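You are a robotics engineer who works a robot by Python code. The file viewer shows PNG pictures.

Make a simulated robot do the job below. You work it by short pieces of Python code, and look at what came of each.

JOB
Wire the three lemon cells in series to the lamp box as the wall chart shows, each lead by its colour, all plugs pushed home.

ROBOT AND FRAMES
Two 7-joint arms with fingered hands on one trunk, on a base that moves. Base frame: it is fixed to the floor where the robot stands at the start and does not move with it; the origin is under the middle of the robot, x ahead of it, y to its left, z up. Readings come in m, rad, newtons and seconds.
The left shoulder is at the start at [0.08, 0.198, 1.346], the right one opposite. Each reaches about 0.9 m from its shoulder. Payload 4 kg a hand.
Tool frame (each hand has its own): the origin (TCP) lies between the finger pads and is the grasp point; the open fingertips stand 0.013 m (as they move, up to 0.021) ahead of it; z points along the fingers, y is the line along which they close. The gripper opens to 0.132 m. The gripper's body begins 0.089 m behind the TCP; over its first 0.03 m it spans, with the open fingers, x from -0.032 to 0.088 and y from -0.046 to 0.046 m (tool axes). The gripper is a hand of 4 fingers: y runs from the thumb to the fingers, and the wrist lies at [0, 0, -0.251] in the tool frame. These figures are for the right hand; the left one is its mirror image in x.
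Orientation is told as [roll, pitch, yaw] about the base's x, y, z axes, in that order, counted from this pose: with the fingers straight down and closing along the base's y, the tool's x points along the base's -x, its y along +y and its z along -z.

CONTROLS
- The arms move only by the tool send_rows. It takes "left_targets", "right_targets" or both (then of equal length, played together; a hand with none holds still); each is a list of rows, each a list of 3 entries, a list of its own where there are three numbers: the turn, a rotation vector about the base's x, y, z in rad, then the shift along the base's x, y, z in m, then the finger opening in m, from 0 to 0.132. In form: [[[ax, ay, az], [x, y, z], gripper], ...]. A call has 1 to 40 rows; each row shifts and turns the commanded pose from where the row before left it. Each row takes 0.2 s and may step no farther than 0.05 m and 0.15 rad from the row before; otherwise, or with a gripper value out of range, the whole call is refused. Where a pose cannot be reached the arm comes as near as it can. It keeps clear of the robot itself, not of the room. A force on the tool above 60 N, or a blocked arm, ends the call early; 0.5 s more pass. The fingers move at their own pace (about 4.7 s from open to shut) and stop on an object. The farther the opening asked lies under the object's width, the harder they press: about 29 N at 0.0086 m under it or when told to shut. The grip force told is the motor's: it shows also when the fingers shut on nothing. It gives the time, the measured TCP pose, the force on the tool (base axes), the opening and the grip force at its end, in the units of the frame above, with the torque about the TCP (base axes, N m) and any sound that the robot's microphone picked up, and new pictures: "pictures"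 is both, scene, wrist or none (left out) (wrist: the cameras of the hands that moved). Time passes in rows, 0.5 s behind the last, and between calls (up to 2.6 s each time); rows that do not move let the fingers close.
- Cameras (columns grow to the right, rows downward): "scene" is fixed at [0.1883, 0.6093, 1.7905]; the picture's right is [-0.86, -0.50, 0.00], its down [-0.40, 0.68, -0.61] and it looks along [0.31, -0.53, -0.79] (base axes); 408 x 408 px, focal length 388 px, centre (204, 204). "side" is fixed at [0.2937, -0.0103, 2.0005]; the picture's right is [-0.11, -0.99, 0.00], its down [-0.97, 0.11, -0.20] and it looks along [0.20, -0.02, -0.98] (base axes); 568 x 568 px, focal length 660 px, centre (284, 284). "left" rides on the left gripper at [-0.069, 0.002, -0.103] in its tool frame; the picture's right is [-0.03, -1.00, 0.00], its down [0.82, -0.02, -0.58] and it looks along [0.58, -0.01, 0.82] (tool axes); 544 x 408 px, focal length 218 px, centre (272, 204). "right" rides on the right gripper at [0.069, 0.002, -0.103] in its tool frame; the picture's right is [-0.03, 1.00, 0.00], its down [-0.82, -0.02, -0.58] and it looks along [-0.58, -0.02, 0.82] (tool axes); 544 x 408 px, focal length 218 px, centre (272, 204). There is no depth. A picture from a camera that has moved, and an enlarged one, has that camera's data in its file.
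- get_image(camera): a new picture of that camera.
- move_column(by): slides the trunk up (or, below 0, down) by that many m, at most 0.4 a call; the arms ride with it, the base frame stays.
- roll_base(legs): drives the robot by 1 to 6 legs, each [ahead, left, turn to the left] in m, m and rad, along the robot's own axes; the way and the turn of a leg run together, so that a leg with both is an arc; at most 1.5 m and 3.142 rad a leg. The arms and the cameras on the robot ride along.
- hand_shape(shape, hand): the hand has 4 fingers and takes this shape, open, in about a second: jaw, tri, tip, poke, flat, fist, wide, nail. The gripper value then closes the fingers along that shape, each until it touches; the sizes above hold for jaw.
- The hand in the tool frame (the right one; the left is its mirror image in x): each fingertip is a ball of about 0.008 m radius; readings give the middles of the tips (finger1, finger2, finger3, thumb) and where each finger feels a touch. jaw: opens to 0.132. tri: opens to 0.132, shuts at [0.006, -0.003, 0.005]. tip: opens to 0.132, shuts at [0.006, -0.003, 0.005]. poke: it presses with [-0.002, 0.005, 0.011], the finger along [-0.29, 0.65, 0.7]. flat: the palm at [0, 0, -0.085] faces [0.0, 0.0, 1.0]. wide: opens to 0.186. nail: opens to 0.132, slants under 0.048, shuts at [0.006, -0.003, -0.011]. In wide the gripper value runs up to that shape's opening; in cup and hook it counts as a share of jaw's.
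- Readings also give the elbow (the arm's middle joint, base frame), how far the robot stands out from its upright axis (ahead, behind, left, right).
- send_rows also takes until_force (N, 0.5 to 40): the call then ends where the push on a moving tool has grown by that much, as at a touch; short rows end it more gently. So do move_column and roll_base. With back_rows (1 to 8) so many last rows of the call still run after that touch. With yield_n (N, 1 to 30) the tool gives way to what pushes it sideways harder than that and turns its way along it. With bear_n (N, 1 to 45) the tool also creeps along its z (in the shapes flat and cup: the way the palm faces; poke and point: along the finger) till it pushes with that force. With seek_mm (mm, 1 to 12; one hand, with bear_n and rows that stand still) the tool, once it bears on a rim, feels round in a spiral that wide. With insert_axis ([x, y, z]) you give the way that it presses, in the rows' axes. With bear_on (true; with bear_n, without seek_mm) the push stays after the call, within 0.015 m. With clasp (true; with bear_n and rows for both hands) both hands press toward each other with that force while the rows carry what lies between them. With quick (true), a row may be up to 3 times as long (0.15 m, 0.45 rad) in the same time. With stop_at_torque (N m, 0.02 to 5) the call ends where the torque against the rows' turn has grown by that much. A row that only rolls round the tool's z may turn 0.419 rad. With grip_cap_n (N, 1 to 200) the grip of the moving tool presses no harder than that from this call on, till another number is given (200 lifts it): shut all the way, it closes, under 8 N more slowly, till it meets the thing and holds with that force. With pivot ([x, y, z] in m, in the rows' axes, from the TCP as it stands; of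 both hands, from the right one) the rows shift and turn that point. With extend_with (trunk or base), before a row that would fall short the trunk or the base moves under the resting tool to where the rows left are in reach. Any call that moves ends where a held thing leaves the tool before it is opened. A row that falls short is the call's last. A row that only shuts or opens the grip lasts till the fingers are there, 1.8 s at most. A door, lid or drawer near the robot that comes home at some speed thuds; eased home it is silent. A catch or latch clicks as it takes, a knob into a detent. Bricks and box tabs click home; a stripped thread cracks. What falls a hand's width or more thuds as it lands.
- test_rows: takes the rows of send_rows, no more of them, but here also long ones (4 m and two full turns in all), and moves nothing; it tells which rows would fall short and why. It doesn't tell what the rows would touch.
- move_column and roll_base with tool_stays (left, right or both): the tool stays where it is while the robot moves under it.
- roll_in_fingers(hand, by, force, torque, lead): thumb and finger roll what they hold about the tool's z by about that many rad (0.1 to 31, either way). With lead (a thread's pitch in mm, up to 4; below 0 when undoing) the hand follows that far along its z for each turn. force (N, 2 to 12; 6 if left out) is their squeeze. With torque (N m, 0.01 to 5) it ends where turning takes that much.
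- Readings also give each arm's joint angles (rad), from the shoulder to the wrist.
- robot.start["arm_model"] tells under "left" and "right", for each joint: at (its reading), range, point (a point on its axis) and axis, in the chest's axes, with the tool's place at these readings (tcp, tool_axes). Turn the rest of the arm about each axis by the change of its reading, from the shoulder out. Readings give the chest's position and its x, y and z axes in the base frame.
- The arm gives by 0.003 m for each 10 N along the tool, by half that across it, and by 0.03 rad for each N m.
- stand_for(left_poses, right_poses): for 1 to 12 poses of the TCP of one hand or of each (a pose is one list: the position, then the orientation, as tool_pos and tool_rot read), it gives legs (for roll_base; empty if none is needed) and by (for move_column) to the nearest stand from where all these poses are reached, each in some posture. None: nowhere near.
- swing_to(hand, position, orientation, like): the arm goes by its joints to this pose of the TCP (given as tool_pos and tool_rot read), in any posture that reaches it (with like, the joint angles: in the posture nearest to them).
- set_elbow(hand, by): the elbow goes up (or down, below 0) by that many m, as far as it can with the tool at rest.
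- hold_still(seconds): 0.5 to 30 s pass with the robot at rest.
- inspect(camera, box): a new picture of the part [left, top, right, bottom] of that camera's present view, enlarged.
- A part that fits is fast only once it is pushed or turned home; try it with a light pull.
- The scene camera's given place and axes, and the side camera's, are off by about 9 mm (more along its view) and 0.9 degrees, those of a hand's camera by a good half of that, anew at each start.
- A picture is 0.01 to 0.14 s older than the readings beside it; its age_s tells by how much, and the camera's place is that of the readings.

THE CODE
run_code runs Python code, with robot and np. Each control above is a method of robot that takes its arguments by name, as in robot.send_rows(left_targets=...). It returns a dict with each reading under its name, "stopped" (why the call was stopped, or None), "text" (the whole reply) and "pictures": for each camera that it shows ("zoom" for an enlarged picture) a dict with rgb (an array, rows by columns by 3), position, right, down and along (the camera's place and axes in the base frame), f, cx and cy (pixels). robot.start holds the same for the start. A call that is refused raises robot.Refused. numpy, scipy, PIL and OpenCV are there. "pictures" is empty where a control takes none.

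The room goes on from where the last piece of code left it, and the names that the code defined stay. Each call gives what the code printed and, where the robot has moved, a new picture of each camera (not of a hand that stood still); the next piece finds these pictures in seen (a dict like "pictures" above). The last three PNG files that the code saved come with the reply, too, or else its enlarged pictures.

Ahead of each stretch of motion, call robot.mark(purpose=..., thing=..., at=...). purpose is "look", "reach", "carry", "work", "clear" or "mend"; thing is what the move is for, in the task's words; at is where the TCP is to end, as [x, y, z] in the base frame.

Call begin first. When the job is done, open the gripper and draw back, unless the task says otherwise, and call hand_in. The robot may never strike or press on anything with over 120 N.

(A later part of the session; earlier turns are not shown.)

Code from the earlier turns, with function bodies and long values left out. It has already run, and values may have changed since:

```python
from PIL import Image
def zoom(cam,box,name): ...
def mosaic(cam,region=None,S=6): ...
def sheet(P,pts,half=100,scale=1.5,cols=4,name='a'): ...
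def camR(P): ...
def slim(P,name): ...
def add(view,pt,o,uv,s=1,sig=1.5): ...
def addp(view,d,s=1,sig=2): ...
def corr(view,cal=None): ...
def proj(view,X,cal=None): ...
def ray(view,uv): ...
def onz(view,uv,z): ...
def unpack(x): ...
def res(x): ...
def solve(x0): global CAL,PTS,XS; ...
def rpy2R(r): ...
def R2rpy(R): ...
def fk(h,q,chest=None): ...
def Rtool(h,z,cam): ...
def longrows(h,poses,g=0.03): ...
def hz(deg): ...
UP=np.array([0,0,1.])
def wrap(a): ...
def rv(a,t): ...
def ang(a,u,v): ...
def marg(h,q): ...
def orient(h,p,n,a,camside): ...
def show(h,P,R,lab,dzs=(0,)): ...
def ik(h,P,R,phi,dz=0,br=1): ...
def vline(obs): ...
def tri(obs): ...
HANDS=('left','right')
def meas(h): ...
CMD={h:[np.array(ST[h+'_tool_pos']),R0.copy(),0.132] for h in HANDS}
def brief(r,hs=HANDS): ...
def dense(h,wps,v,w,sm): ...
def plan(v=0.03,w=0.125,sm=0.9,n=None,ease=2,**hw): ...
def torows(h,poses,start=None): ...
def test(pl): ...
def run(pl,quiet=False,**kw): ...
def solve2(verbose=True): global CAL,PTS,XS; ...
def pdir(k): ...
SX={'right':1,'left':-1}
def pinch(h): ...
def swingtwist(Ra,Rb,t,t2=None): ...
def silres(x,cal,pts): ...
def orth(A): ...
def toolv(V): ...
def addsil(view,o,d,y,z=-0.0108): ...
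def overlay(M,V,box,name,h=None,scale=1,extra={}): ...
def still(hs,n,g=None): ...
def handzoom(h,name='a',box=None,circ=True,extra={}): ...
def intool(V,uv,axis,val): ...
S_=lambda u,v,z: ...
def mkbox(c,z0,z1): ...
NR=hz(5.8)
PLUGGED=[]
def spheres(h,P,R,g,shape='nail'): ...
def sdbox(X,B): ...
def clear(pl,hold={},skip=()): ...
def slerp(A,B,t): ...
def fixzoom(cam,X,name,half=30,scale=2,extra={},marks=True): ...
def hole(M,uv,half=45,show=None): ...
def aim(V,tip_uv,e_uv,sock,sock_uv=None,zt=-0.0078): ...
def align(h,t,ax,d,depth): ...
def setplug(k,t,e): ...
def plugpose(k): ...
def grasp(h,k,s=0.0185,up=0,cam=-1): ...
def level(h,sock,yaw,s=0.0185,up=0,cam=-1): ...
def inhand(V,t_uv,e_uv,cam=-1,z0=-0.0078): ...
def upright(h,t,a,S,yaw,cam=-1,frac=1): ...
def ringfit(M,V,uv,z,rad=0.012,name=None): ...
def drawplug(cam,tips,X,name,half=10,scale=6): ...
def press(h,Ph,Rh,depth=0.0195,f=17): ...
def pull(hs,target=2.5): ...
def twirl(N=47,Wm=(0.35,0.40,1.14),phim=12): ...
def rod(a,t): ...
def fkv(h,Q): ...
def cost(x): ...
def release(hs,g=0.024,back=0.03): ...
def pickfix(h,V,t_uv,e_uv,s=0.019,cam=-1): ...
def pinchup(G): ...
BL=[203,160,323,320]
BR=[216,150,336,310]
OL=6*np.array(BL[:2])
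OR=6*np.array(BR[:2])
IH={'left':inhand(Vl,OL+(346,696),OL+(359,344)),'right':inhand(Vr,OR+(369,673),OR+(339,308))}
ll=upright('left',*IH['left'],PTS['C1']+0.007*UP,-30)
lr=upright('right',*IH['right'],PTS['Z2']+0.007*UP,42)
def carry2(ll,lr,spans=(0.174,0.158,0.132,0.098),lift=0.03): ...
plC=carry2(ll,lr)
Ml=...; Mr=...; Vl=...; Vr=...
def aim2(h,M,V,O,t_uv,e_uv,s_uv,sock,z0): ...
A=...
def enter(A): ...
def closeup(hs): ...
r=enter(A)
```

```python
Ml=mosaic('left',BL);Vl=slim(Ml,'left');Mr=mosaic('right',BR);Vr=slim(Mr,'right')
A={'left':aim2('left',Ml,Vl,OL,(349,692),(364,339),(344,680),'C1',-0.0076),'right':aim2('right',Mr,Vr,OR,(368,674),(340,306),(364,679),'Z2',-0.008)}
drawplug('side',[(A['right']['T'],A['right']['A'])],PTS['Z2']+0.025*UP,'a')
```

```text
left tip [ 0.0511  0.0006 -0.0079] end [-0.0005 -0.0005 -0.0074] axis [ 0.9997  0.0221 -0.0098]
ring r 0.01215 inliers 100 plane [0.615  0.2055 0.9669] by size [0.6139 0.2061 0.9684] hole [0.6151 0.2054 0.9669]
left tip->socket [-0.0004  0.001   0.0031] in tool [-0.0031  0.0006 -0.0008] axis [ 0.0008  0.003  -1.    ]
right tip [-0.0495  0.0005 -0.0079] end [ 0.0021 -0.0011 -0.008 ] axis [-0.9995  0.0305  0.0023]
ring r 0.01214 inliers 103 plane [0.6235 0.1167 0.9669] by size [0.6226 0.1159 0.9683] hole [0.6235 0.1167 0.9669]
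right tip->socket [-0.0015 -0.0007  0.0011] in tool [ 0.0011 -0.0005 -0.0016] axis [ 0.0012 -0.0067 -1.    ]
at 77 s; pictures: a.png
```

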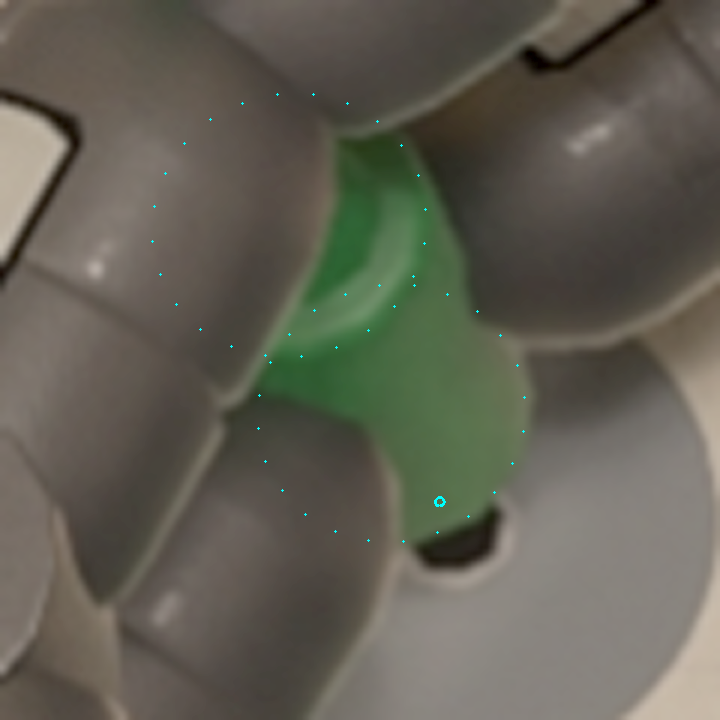

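```python
for h in HANDS:
    d=A[h]['d'].copy();d[:2]*=0.8;A[h]['P']=CMD[h][0]+d;A[h]['R']=CMD[h][1]
r=run(plan(v=0.0013,ease=0,sm=0.3,**{h:[(np.r_[a['P'][:2],CMD[h][0][2]-0.0005],a['R']),(a['P']-0.0055*UP,a['R'])] for h,a in A.items()}),until_force=4);closeup(HANDS)
```

```text
t 78.6 stopped: None trunk [-0.753, 0.087]
  left pos [0.6209, 0.202, 1.016] rot [-1.927, -1.548, 1.403] F [-0.6, -1.6, 0.8] T [-0.06, 0.01, 0.02] open 0.0003 gF 14.2
    q [0.386, -0.024, 0.068, 1.663, 1.765, -1.068, 0.471] tips [[-0.0186, 0.0058, -0.0105], [0.0183, 0.0113, -0.0118], [0.0183, -0.0115, -0.0123], [-0.0186, -0.007, -0.0105]]
    meas-cmd [-0.0006 -0.0026  0.0026] [ 0.0002  0.0054 -0.0004]
  right pos [0.629, 0.1218, 1.0123] rot [-1.356, 1.542, 2.521] F [0.7, 0.5, 1.7] T [-0.03, 0.05, 0.02] open 0.0015 gF 13.8
    q [-0.393, 0.145, -0.009, 1.548, 1.354, -0.415, 0.469] tips [[0.0178, 0.0054, -0.0099], [-0.0174, 0.0113, -0.0122], [-0.0179, -0.0107, -0.012], [0.0181, -0.0068, -0.0107]]
    meas-cmd [-0.0019  0.0004  0.0011] [-0.0022  0.004   0.0024]
  >> left_touch: [-, [0.018, 0.0061, -0.0102], [0.0174, -0.006, -0.0097], -]
  >> right_touch: [-, [-0.019, 0.0061, -0.01], [-0.018, -0.0059, -0.011], -]
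  >> left joints allow a turn about the tool's z of: [3.491, -2.618]
  >> right joints allow a turn about the tool's z of: [3.665, -3.491]
at 79 s; pictures: scene, right, side, a.png
```

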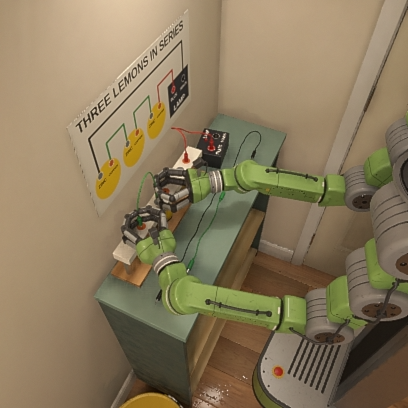

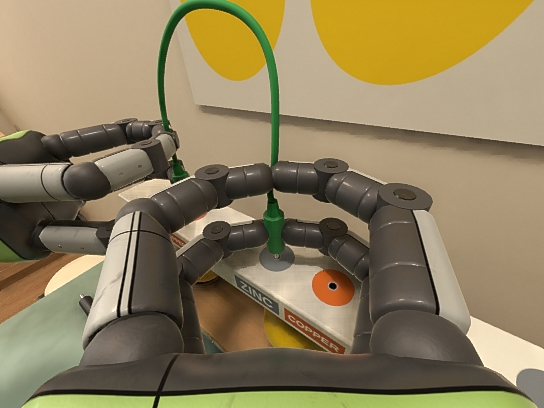

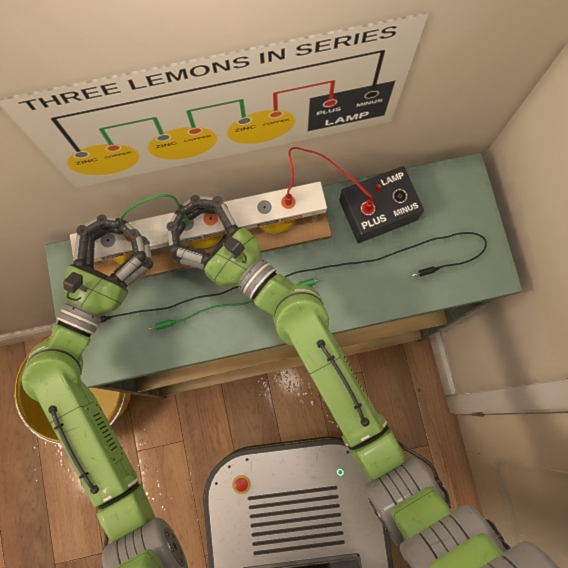

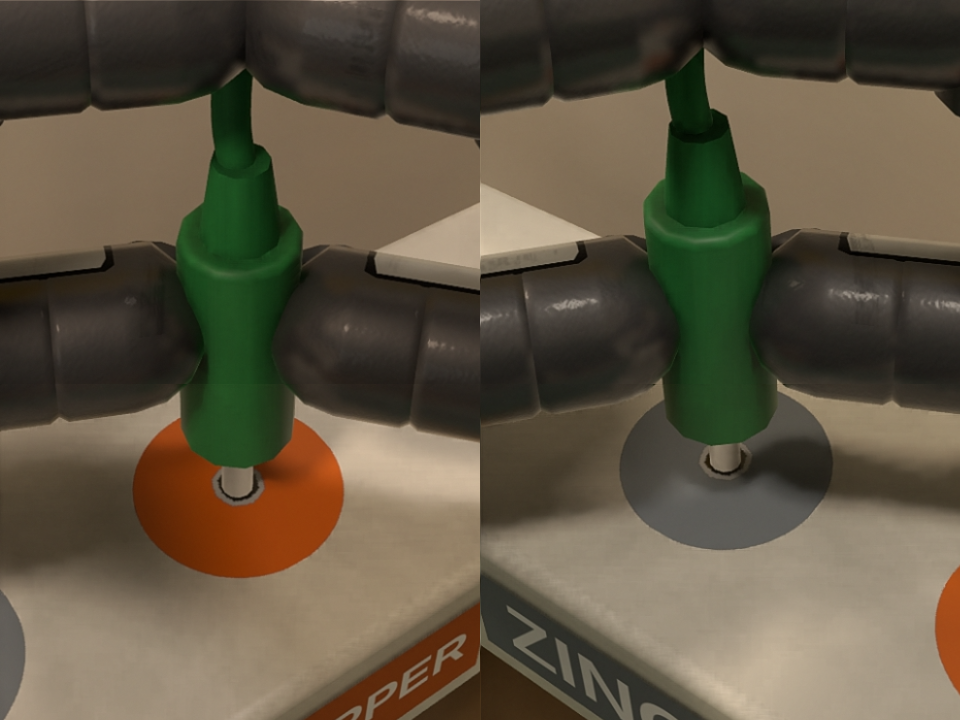

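```python
def press(A,depth=0.0198,f=17):
    pl_=plan(v=0.002,ease=0,**{h:[(a['P']-depth*UP,a['R'])] for h,a in A.items()})
    for h in pl_: pl_[h]+=[pl_[h][-1]]*2
    return run(pl_,until_force=f,grip_cap_n=22)
A['left']['P']=A['left']['P']+[-0.0003,-0.0008,-0.001]
r=press(A);closeup(HANDS)
```

```text
t 81.2 stopped: None trunk [-0.753, 0.087]
  left pos [0.6197, 0.2011, 1.0042] rot [-2.29, -1.547, 1.77] F [2.2, -0.2, 7.6] T [0.06, -0.01, -0.01] open 0.0003 gF 21.7
    q [0.38, -0.014, 0.047, 1.627, 1.803, -1.056, 0.403] tips [[-0.0186, 0.0058, -0.0105], [0.0183, 0.0113, -0.0118], [0.0183, -0.0115, -0.0123], [-0.0186, -0.007, -0.0105]]
    meas-cmd [-0.0015 -0.0027  0.0061] [-0.0007 -0.003   0.0037]
  right pos [0.6277, 0.1202, 1.0026] rot [-1.543, 1.544, 2.33] F [-0.5, 0.9, 9.8] T [-0.01, 0.07, 0.05] open 0.0 gF 22.1
    q [-0.391, 0.168, -0.044, 1.52, 1.47, -0.403, 0.344] tips [[0.0178, 0.0054, -0.0099], [-0.0185, 0.0095, -0.012], [-0.0179, -0.0107, -0.012], [0.0181, -0.0068, -0.0107]]
    meas-cmd [-0.0032 -0.0012  0.0057] [ 0.0004 -0.0009 -0.0017]
  >> left_mean force: [1.39, 0.29, 7.83]
  >> left_touch: [-, [0.0191, 0.0062, -0.0097], [0.0176, -0.0064, -0.0084], -]
  >> right_mean force: [-0.08, 0.95, 9.83]
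  >> right_touch: [-, [-0.0194, 0.0054, -0.01], [-0.0176, -0.0062, -0.0099], -]
  >> left joints allow a turn about the tool's z of: [3.316, -2.618]
  >> right joints allow a turn about the tool's z of: [3.665, -3.316]
  >> heard: snap, snap
at 81 s; pictures: scene, right, left, side, a.png
```

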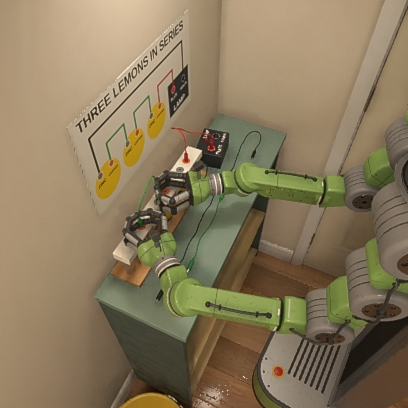

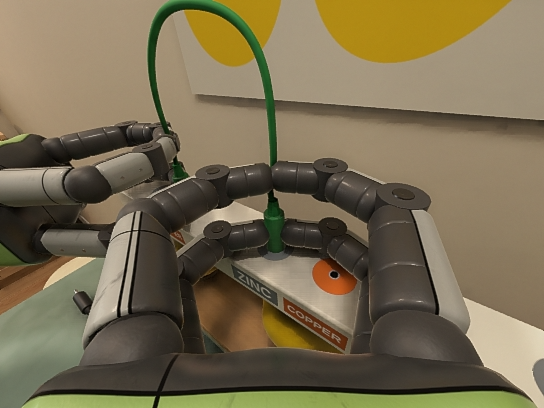

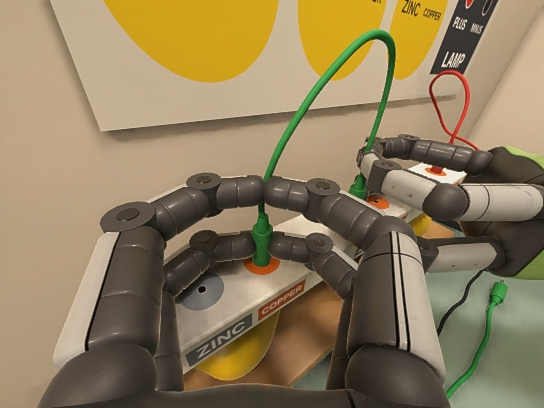

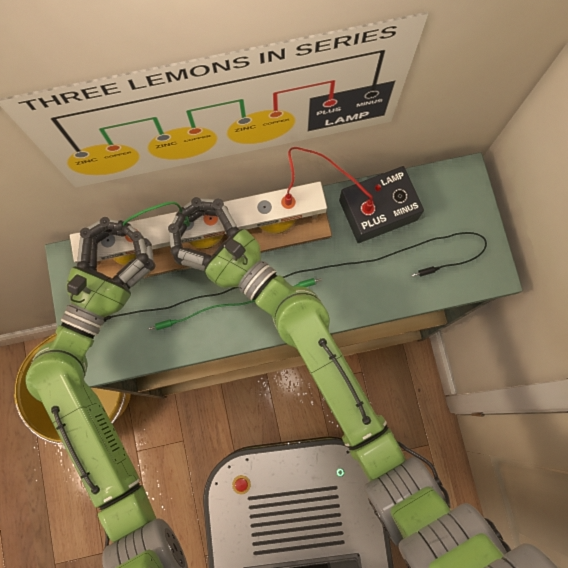

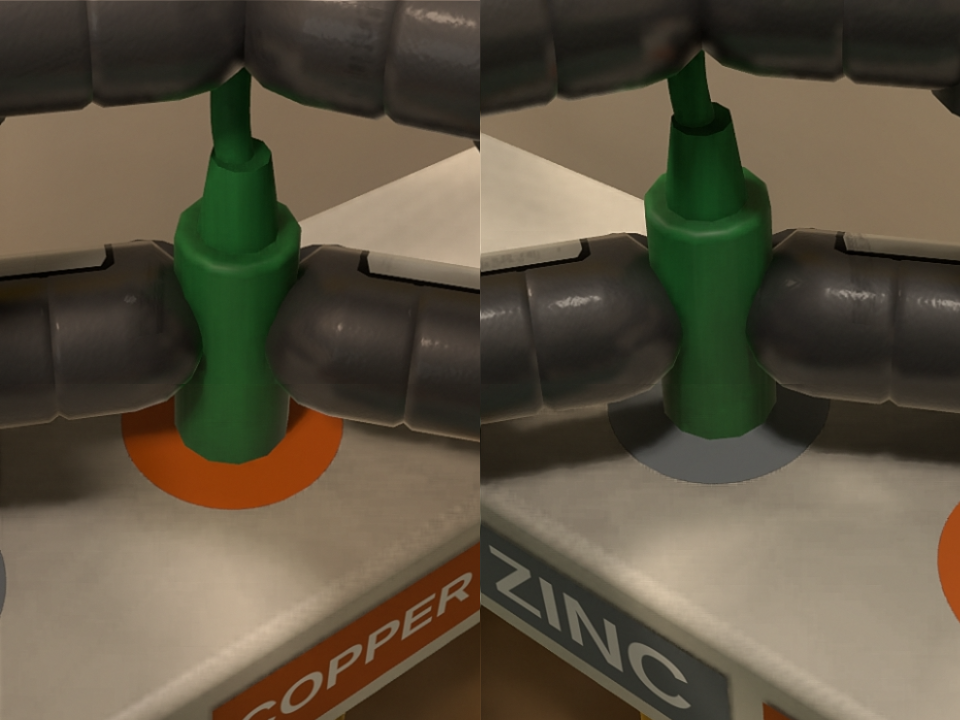

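```python
r=pull(HANDS,3)
if all(r[h+'_force'][2]<-0.8 for h in HANDS):
    robot.mark(purpose='clear',thing='green lead between the first and second lemon',at=(CMD['left'][0]-0.03*CMD['left'][1][:,2]).tolist())
    r=release(HANDS,g=0.022);PLUGGED[:]=['P','C3','C1','Z2']
    Ml,Vl=handzoom('left','a',box=BL,circ=False);Mr,Vr=handzoom('right','b',box=BR,circ=False)
    p=zoom('side',[60,170,360,370],'c')
else: closeup(HANDS)
```

```text
t 82.1 stopped: None trunk [-0.753, 0.087]
  left pos [0.6202, 0.2011, 1.0044] rot [-1.982, -1.548, 1.459] F [0.6, -0.7, 2.2] T [0.04, 0.0, 0.0] open 0.0003 gF 21.6
    q [0.382, -0.021, 0.054, 1.639, 1.791, -1.059, 0.422] tips [[-0.0186, 0.0058, -0.0105], [0.0183, 0.0113, -0.0118], [0.0183, -0.0115, -0.0123], [-0.0186, -0.007, -0.0105]]
    meas-cmd [-0.001  -0.0027  0.0009] [-0.      0.0042  0.0006]
  right pos [0.6278, 0.1203, 1.0031] rot [-1.261, 1.544, 2.616] F [1.0, 1.1, 0.1] T [0.07, -0.05, 0.01] open 0.0 gF 22.2
    q [-0.393, 0.154, -0.03, 1.532, 1.419, -0.408, 0.396] tips [[0.0178, 0.0054, -0.0099], [-0.0185, 0.0095, -0.012], [-0.0179, -0.0107, -0.012], [0.0181, -0.0068, -0.0107]]
    meas-cmd [-0.0031 -0.0011 -0.0002] [-0.0055  0.0038  0.0024]
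  >> left_touch: [-, [0.0188, 0.0062, -0.0096], [0.0179, -0.0066, -0.0094], -]
  >> right_touch: [-, [-0.0191, 0.0046, -0.01], [-0.0178, -0.0066, -0.0089], -]
  >> left joints allow a turn about the tool's z of: [3.316, -2.618]
  >> right joints allow a turn about the tool's z of: [3.665, -3.316]
at 82 s; pictures: scene, right, left, side, a.png
```

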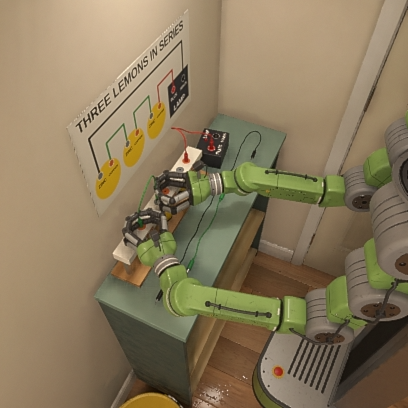

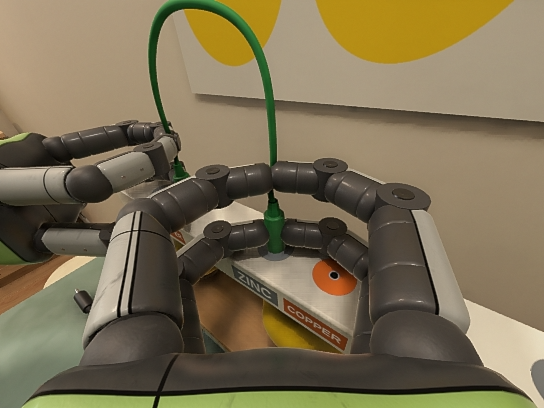

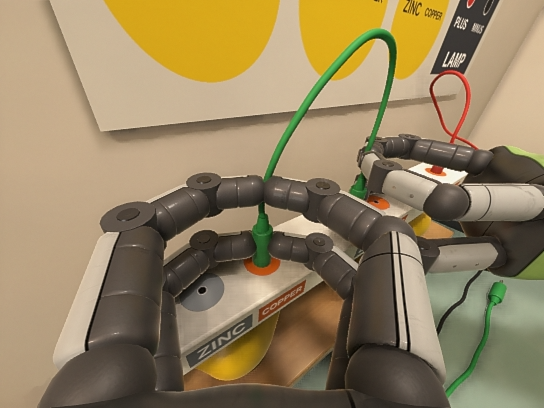

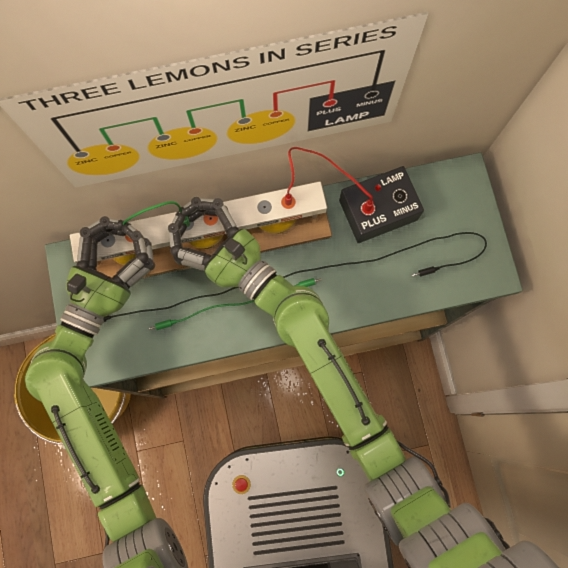

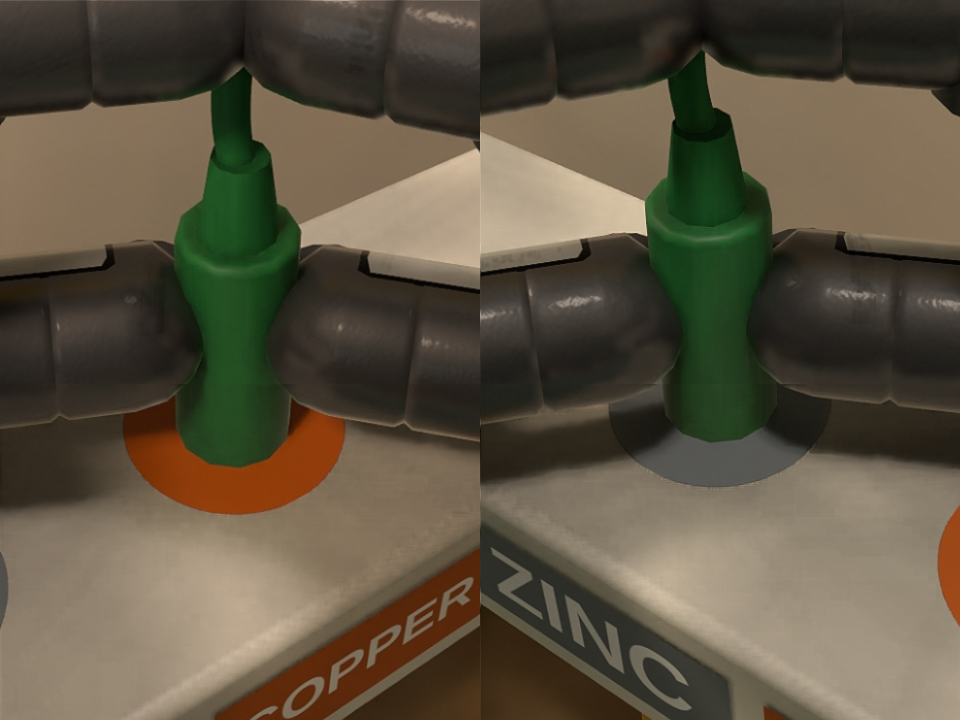

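```python
r=run({h:[(CMD[h][0]+UP*d,CMD[h][1],0.0)]*2 for h,d in(('left',0.0035),('right',0.0018))})
closeup(HANDS)
if all(r[h+'_force'][2]<-0.8 for h in HANDS):
    robot.mark(purpose='clear',thing='green lead between the first and second lemon',at=(CMD['left'][0]-0.03*CMD['left'][1][:,2]).tolist())
    r=release(HANDS,g=0.022);PLUGGED[:]=['P','C3','C1','Z2']
    closeup(HANDS)
    p=zoom('side',[60,170,360,370],'c')
```

```text
t 82.9 stopped: None trunk [-0.753, 0.087]
  left pos [0.6201, 0.2006, 1.0047] rot [-1.916, -1.551, 1.394] F [-0.2, 0.4, -8.1] T [-0.02, -0.1, 0.02] open 0.0003 gF 22.7
    q [0.38, -0.026, 0.058, 1.646, 1.785, -1.059, 0.429] tips [[-0.0186, 0.0058, -0.0105], [0.0183, 0.0113, -0.0118], [0.0183, -0.0115, -0.0123], [-0.0186, -0.007, -0.0105]]
    meas-cmd [-0.0011 -0.0032 -0.0023] [0.0032 0.0051 0.0016]
  right pos [0.6281, 0.1202, 1.0018] rot [-1.254, 1.541, 2.621] F [0.9, -0.5, -4.6] T [0.06, -0.05, 0.03] open 0.0 gF 21.7
    q [-0.393, 0.148, -0.026, 1.538, 1.412, -0.408, 0.403] tips [[0.0178, 0.0054, -0.0099], [-0.0185, 0.0095, -0.012], [-0.0179, -0.0107, -0.012], [0.0181, -0.0068, -0.0107]]
    meas-cmd [-0.0028 -0.0012 -0.0033] [-0.0041  0.0065  0.0004]
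  >> left_touch: [-, [0.0185, 0.0058, -0.0088], [0.0179, -0.0061, -0.0093], -]
  >> right_touch: [-, [-0.0193, 0.0062, -0.0094], [-0.0176, -0.0068, -0.0087], -]
  >> left joints allow a turn about the tool's z of: [3.316, -2.618]
  >> right joints allow a turn about the tool's z of: [3.665, -3.316]
t 85.4 stopped: None trunk [-0.753, 0.087]
  left pos [0.5931, 0.2161, 1.0063] rot [-2.04, -1.547, 1.517] F [-0.2, 1.0, 0.3] T [0.01, 0.03, 0.02] open 0.0228 gF 0.1
    q [0.454, -0.079, 0.066, 1.695, 1.82, -1.147, 0.459] tips [[-0.0183, 0.0187, -0.0106], [0.018, 0.0189, -0.0111], [0.0174, -0.0187, -0.0118], [-0.0177, -0.019, -0.011]]
    meas-cmd [-0.0021 -0.0027  0.    ] [-0.0011  0.0029  0.0006]
  right pos [0.6057, 0.0999, 1.0051] rot [-1.313, 1.543, 2.562] F [-0.4, -1.1, 0.1] T [-0.02, 0.03, 0.04] open 0.0224 gF 0.0
    q [-0.361, 0.058, -0.003, 1.63, 1.393, -0.45, 0.452] tips [[0.0175, 0.0194, -0.0116], [-0.0182, 0.0187, -0.0117], [-0.0186, -0.0187, -0.0105], [0.0181, -0.019, -0.0114]]
    meas-cmd [-0.0029 -0.0014 -0.0015] [-0.0037  0.0039  0.0004]
  >> left joints allow a turn about the tool's z of: [3.316, -2.618]
  >> right joints allow a turn about the tool's z of: [3.665, -3.316]
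at 85 s; pictures: scene, right, left, side, a.png, c.png
```

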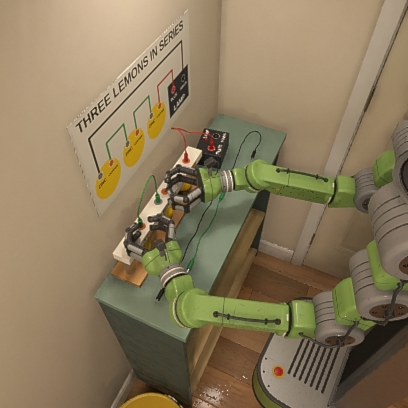

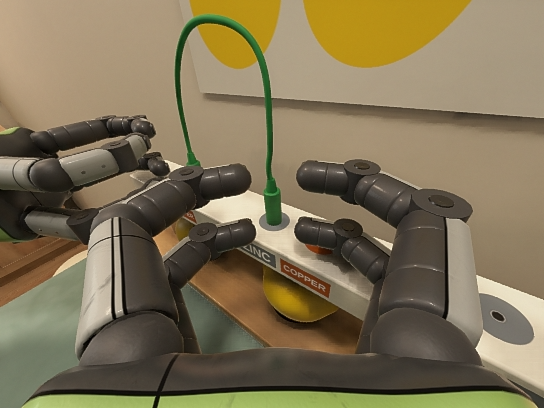

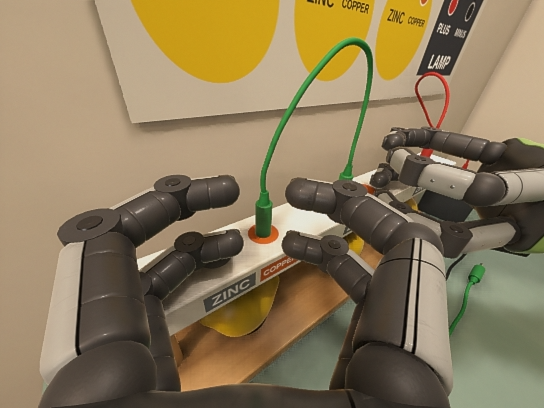

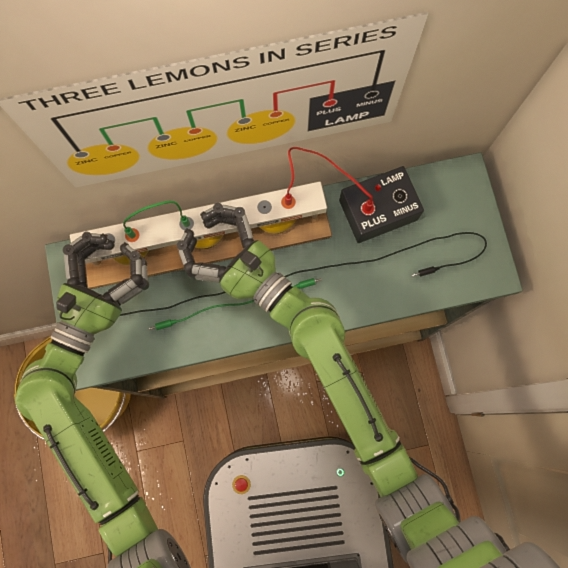

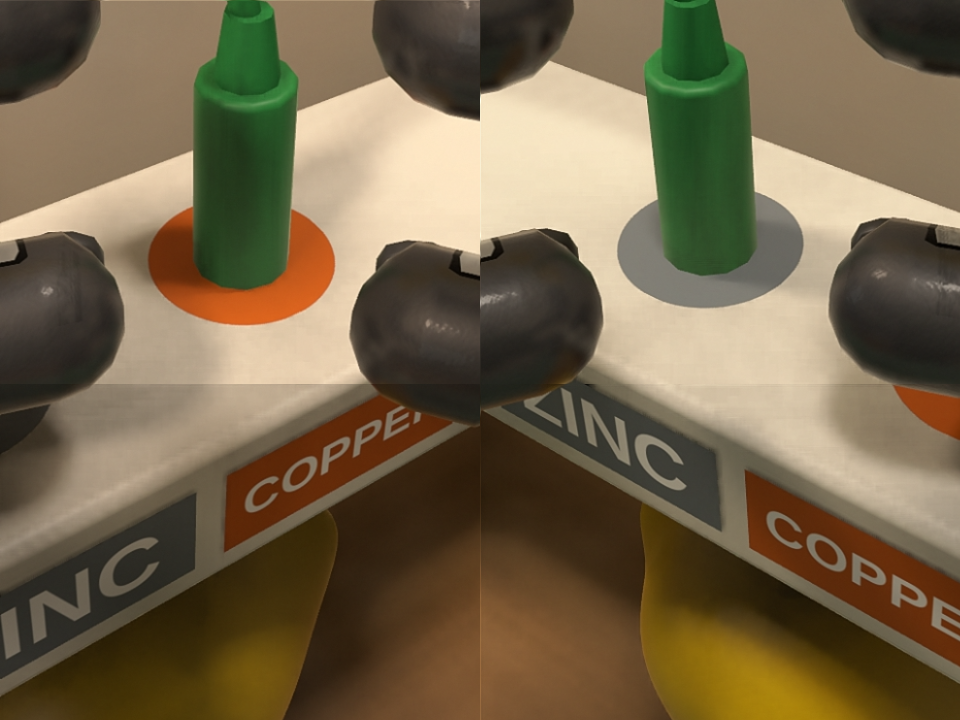

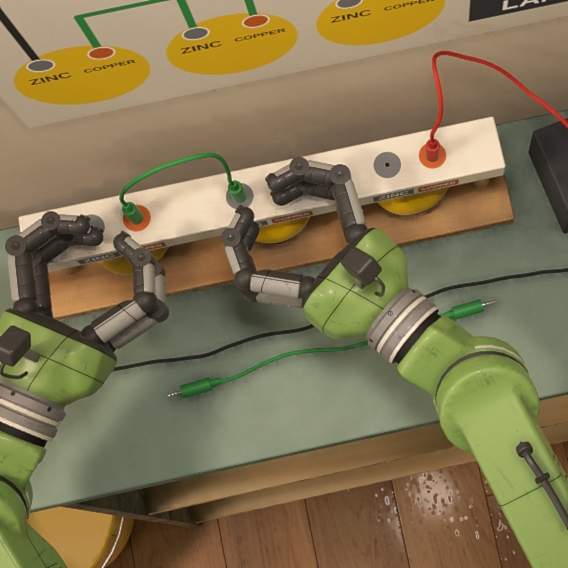

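```python
def spheres(h,P,R,g,shape='nail'):
    s=[];o=max(g,0.006)/2
    chain=np.array([[0.008+o,-0.011],[0.0265+o,-0.021],[0.046+o*0.8,-0.047],[0.036,-0.09]]);rad=[0.0085,0.009,0.0115,0.0125]
    for x in(0.018,-0.018):
        for sg in(1,-1):
            for i in range(3):
                for t in(0,0.25,0.5,0.75):
                    c=chain[i]*(1-t)+chain[i+1]*t;s.append([x,sg*c[0],c[1],rad[i]*(1-t)+rad[i+1]*t])
    for y in(-0.015,0.015): s.append([0,y,-0.115,0.036])
    s+=[[0,0,-0.15,0.038],[0,0,-0.19,0.04],[0,0,-0.22,0.045],[0,0,-0.251,0.058],[0.075,0,-0.111,0.02],[0.05,0,-0.125,0.015],[-0.04,0,-0.135,0.018]]
    s=np.array(s);s[:,0]*=SX[h];return s[:,:3]@R.T+P,s[:,3]
def nb(h,sock,k,yaw,g):
    X,rd=spheres(h,*level(h,sock,yaw),g);return round(float((np.linalg.norm(X[:,:2]-PTS[k][:2],axis=1)-rd-0.006).min()),4)
for th in(30,20,10,0,-10,-20): print(th,nb('right','Z3','C3',5.8+th,0),nb('right','Z3','C3',5.8+th,0.02))
o1=fixzoom('side',PTS['G1L_e'],'a',40,1.5);o2=fixzoom('side',PTS['G1R_e'],'b',40,1.5);o3=fixzoom('scene',PTS['G1R_e'],'c',20,3)
```

```text
30 -0.0151 -0.0093
20 -0.0089 -0.0138
10 -0.0034 -0.0083
0 0.0017 -0.0016
-10 0.0073 0.0042
-20 0.0125 0.0093
side origin 816 1686 scale 1.5
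side origin 1524 1482 scale 1.5
scene origin 1194 1086 scale 3
at 85 s; pictures: a.png, b.png, c.png
```

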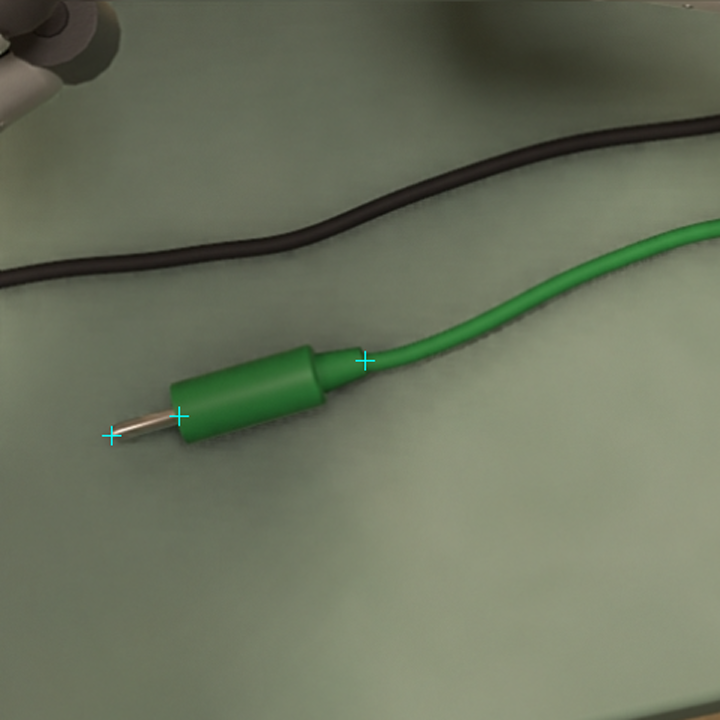

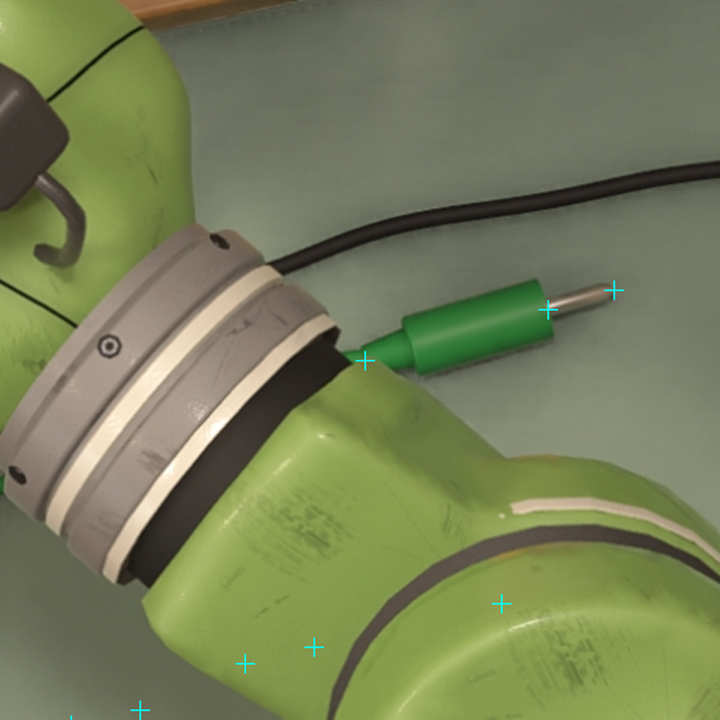

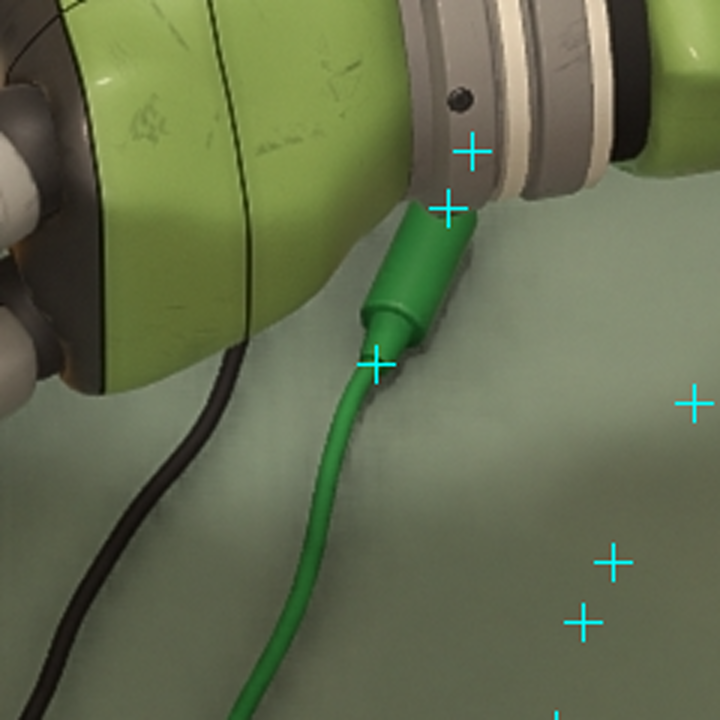

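```python
gl=grasp('left','G1L',0.019);gr=grasp('right','G1R',0.019);GG={'left':gl,'right':gr}
def approach(GG,opn,**kw):
    w={}
    for h,g in GG.items():
        P0,Rs=CMD[h][:2]
        w[h]=[(P0*0.6+g[0]*0.4+0.05*UP-0.015*NR,swingtwist(Rs,g[1],0.35)),(g[0]+0.05*UP,g[1]),(g[0]+0.02*UP,g[1],opn[h],0.015)]
    return plan(**w,**kw)
plA=approach(GG,{'left':0.018,'right':0.016});clear(plA)
SAVE={h:list(CMD[h]) for h in HANDS}
def setc(h,P,R,g): CMD[h]=[np.array(P),R,g]
for h in HANDS: setc(h,*GG[h],0)
def carryG1(lr):
    lw=level('left',[0.572,0.135,XS[25]],-22,up=0.035);lm=level('right',[0.585,-0.015,XS[25]],22,up=0.045)
    w={}
    for h,B in(('left',lw),('right',lm)):
        A=CMD[h][0]+0.03*UP;w[h]=[(A,CMD[h][1],None,0.009)]
        w[h]+=[(A*(1-t)+(B[0]-(0.02*NR if h=='left' else 0))*t+(0.035*UP-0.012*NR)*np.sin(np.pi*t),swingtwist(CMD[h][1],B[1],t)) for t in(0.25,0.5,0.75,1)]
    w['right']+=[(lr[0]+0.018*UP-0.01*NR,lr[1]),(*lr,None,0.012)]
    w['left']+=[(lw[0],lw[1],None,0.0035)]
    pl_=plan(**w)
    print('cord span',np.round([np.linalg.norm(a[0]+a[1]@[-0.018,0,-0.008]-b[0]-b[1]@[0.018,0,-0.008]) for a,b in zip(pl_['left'],pl_['right'])],3));return pl_
plC=carryG1(level('right','Z3',-8,up=0.021));clear(plC,{'left':1,'right':1})
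for h in HANDS: setc(h,*plC[h][-1])
kr=grasp('right','KR');kl=grasp('left','KL');lM=level('right','M',-10,up=0.02);lC2=level('left','C2',20,up=0.02);lZ1=level('left','Z1',-25,up=0.02)
Pz,Rz=level('right','Z3',-8);LW=tuple(CMD['left'][:2])
tailR=[(Pz,Rz),(Pz-0.03*Rz[:,2],Rz),(kr[0]+0.05*UP,kr[1]),(kr[0]+0.03*UP,kr[1]),(kr[0]+0.03*UP,kr[1]),(kr[0]+0.03*UP,kr[1]),kr,lM]
tailL=[LW,LW,lC2,level('left','C2',20),level('left',[0.55,0.13,XS[25]],-25),(kl[0]+0.05*UP,kl[1]),kl,lZ1]
for h in HANDS: CMD[h]=SAVE[h]
sub=lambda L,k:L[::-1][::k][::-1]
r=test({h:sub(plA[h],3)+[(*GG[h],0.016)]+sub(plC[h],2)+[(*a,0.0) for a in T] for h,T in(('left',tailL),('right',tailR))})
```

```text
clearance of 19 {('left', 'rail'): (0.0108, 0), ('left', 'board'): (0.0442, 18), ('left', 'table'): (0.0208, 18), ('left', 'C1'): (0.0257, 0), ('right', 'rail'): (0.0113, 0), ('right', 'board'): (0.0341, 18), ('right', 'table'): (0.0208, 18), ('right', 'C3'): (0.0452, 13), ('right', 'Z2'): (0.0263, 0), 'hands': (0.0267, 18)}
cord span [0.181 0.181 0.181 0.18  0.178 0.176 0.173 0.17  0.167 0.165 0.162 0.161 0.159 0.158 0.156 0.155 0.155 0.154 0.153 0.153 0.153 0.154 0.155 0.157 0.159 0.16
 0.161 0.162]
clearance of 28 {('left', 'rail'): (0.0321, 27), ('left', 'board'): (0.0372, 0), ('left', 'table'): (0.0036, 0), ('left', 'C1'): (0.0449, 27), ('left', 'Z2'): (0.0438, 27), ('right', 'rail'): (0.007, 27), ('right', 'board'): (0.0266, 0), ('right', 'table'): (0.0038, 0), ('right', 'C3'): (0.0106, 27), 'hands': (0.0267, 0)}
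30 rows: left hand would fall short: row 25, 26, 27, 28, 29, 30 (row 25: the arm would meet the other arm; short by 0.032 m and 0.297 rad; another posture of the arm reaches the last pose; with extend_with the robot looks for a place from which the rows are in reach)
right hand would fall short: row 21, 22, 23, 24, 25, 26, 27, 28, 29, 30 (row 21: joint 7 at its end (1 is at the shoulder); short by 0.006 m and 0.052 rad; another posture of the arm reaches the last pose; with extend_with the robot looks for a place from which the rows are in reach)
left fingertips at the last pose, as now bent (base frame): [[0.614, 0.262, 1.043], [0.614, 0.262, 1.007], [0.598, 0.228, 1.007], [0.598, 0.228, 1.043]]
right fingertips at the last pose, as now bent (base frame): [[0.638, -0.268, 0.983], [0.638, -0.268, 0.947], [0.644, -0.23, 0.947], [0.644, -0.23, 0.983]]
at 85 s; pictures: scene, side
```

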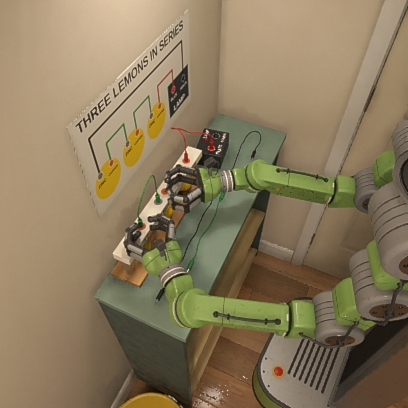

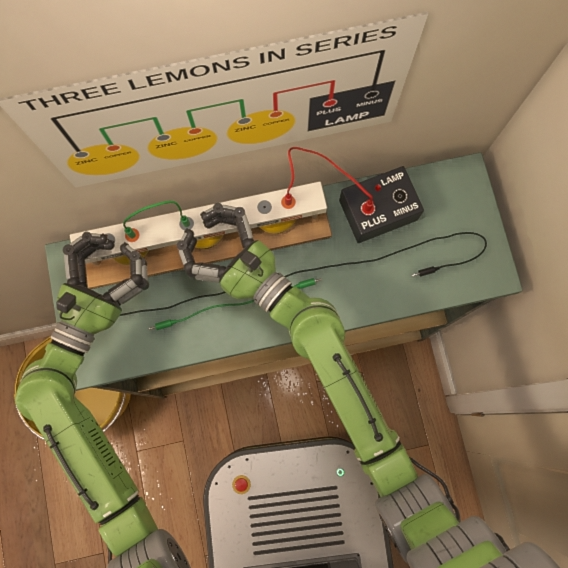

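```python
def tilt(R,deg): 
    a=np.cross(R[:,2],UP);return rv(a,np.radians(deg))@R
def carryG1(lr,ym=26,pm=6,verbose=True):
    lw=level('left',[0.572,0.135,XS[25]],-22,up=0.03);lm=level('right',[0.575,-0.015,XS[25]],ym,up=0.035);lm=(lm[0],tilt(lm[1],pm))
    w={}
    for h,B in(('left',lw),('right',lm)):
        A=CMD[h][0]+0.03*UP;w[h]=[(A,CMD[h][1],None,0.009)]
        w[h]+=[(A*(1-t)+(B[0]-(0.02*NR if h=='left' else 0))*t+(0.03*UP-0.012*NR)*np.sin(np.pi*t),swingtwist(CMD[h][1],B[1],t)) for t in(0.25,0.5,0.75,1)]
    w['right']+=[(lr[0]+0.014*UP-0.01*NR,tilt(lr[1],pm*0.5)),(*lr,None,0.012)]
    w['left']+=[(lw[0],lw[1],None,0.0032)]
    pl_=plan(**w)
    if verbose: print('cord span',np.round([np.linalg.norm(a[0]+a[1]@[-0.018,0,-0.008]-b[0]-b[1]@[0.018,0,-0.008]) for a,b in zip(pl_['left'],pl_['right'])],3))
    return pl_
for ym,pm in((26,5),(28,9)):
    for h in HANDS: setc(h,*GG[h],0)
    plC=carryG1(level('right','Z3',-8,up=0.021),ym,pm,False)
    for h in HANDS: CMD[h]=list(SAVE[h])
    print(ym,pm)
    r=test({h:sub(plA[h],4)+[(*GG[h],0.016)]+sub(plC[h][:-12],3)+plC[h][-12:]+[(*a,0.0) for a in T] for h,T in(('left',tailL),('right',tailR))})
```

```text
26 5
32 rows: left hand would fall short: row 27, 28, 29, 30, 31, 32 (row 27: the arm would meet the other arm; short by 0.028 m and 0.262 rad; another posture of the arm reaches the last pose; with extend_with the robot looks for a place from which the rows are in reach)
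left fingertips at the last pose, as now bent (base frame): [[0.614, 0.263, 1.043], [0.614, 0.263, 1.007], [0.598, 0.228, 1.007], [0.598, 0.228, 1.043]]
right fingertips at the last pose, as now bent (base frame): [[0.638, -0.268, 0.983], [0.637, -0.268, 0.947], [0.644, -0.23, 0.947], [0.644, -0.23, 0.983]]
28 9
32 rows: left hand would fall short: row 29 (row 29: the arm can't take that pose from this posture; short by 0.028 m and 0.262 rad; another posture of the arm reaches the last pose; with extend_with the robot looks for a place from which the rows are in reach)
left fingertips at the last pose, as now bent (base frame): [[0.614, 0.263, 1.043], [0.614, 0.263, 1.007], [0.598, 0.228, 1.007], [0.598, 0.228, 1.043]]
right fingertips at the last pose, as now bent (base frame): [[0.638, -0.268, 0.983], [0.637, -0.268, 0.947], [0.644, -0.23, 0.947], [0.644, -0.23, 0.983]]
at 85 s; pictures: scene, side
```

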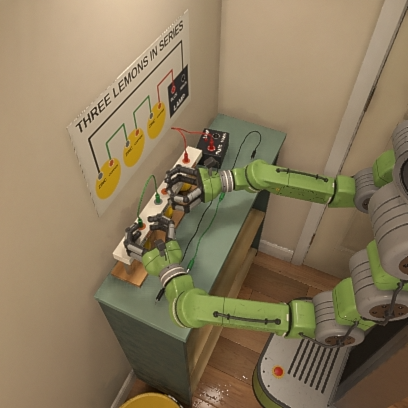

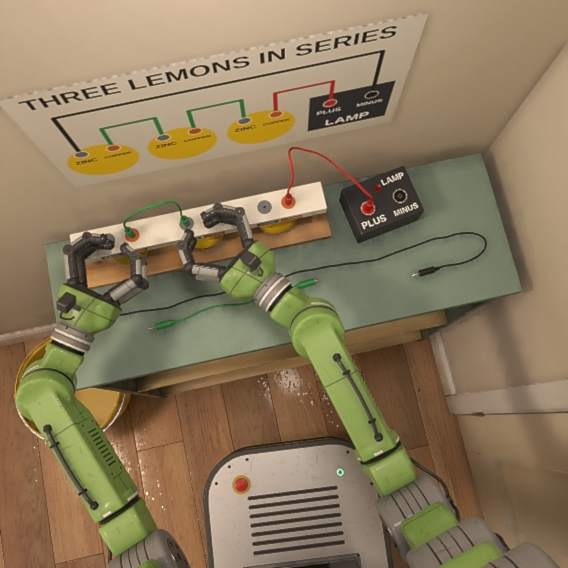

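```python
robot.mark(purpose='reach',thing='second green lead, both plugs',at=gr[0].tolist())
r=run(plA)
Ml,Vl=handzoom('left','a',box=BL);Mr,Vr=handzoom('right','b',box=BR)
```

```text
t 89.6 stopped: None trunk [-0.753, 0.087]
  left pos [0.4806, 0.1612, 0.8681] rot [-0.001, -0.001, -1.396] F [0.2, -0.1, -0.4] T [0.03, 0.02, -0.01] open 0.0182 gF 0.0
    q [-0.091, 0.005, 0.433, 1.522, 1.037, -2.566, 1.302] tips [[-0.0184, 0.0167, -0.0102], [0.0183, 0.0186, -0.0104], [0.0176, -0.0168, -0.011], [-0.0181, -0.0191, -0.0097]]
    meas-cmd [-0.0025 -0.0026  0.001 ] [-0.0012  0.0008 -0.0003]
  right pos [0.5162, -0.0505, 0.8667] rot [-0.002, 0.0, -1.405] F [-0.6, 0.0, -0.4] T [-0.02, 0.0, 0.01] open 0.0154 gF 0.1
    q [-0.326, 0.246, 0.295, 1.361, 0.939, -2.443, 1.101] tips [[0.0181, 0.016, -0.0113], [-0.018, 0.0159, -0.0116], [-0.0176, -0.0164, -0.0111], [0.018, -0.0163, -0.0106]]
    meas-cmd [-0.0027 -0.0006 -0.0004] [-0.0003  0.002   0.0029]
  >> left joints allow a turn about the tool's z of: [4.363, -1.92]
  >> right joints allow a turn about the tool's z of: [1.92, -4.014]
at 90 s; pictures: scene, right, left, side, a.png, b.png
```

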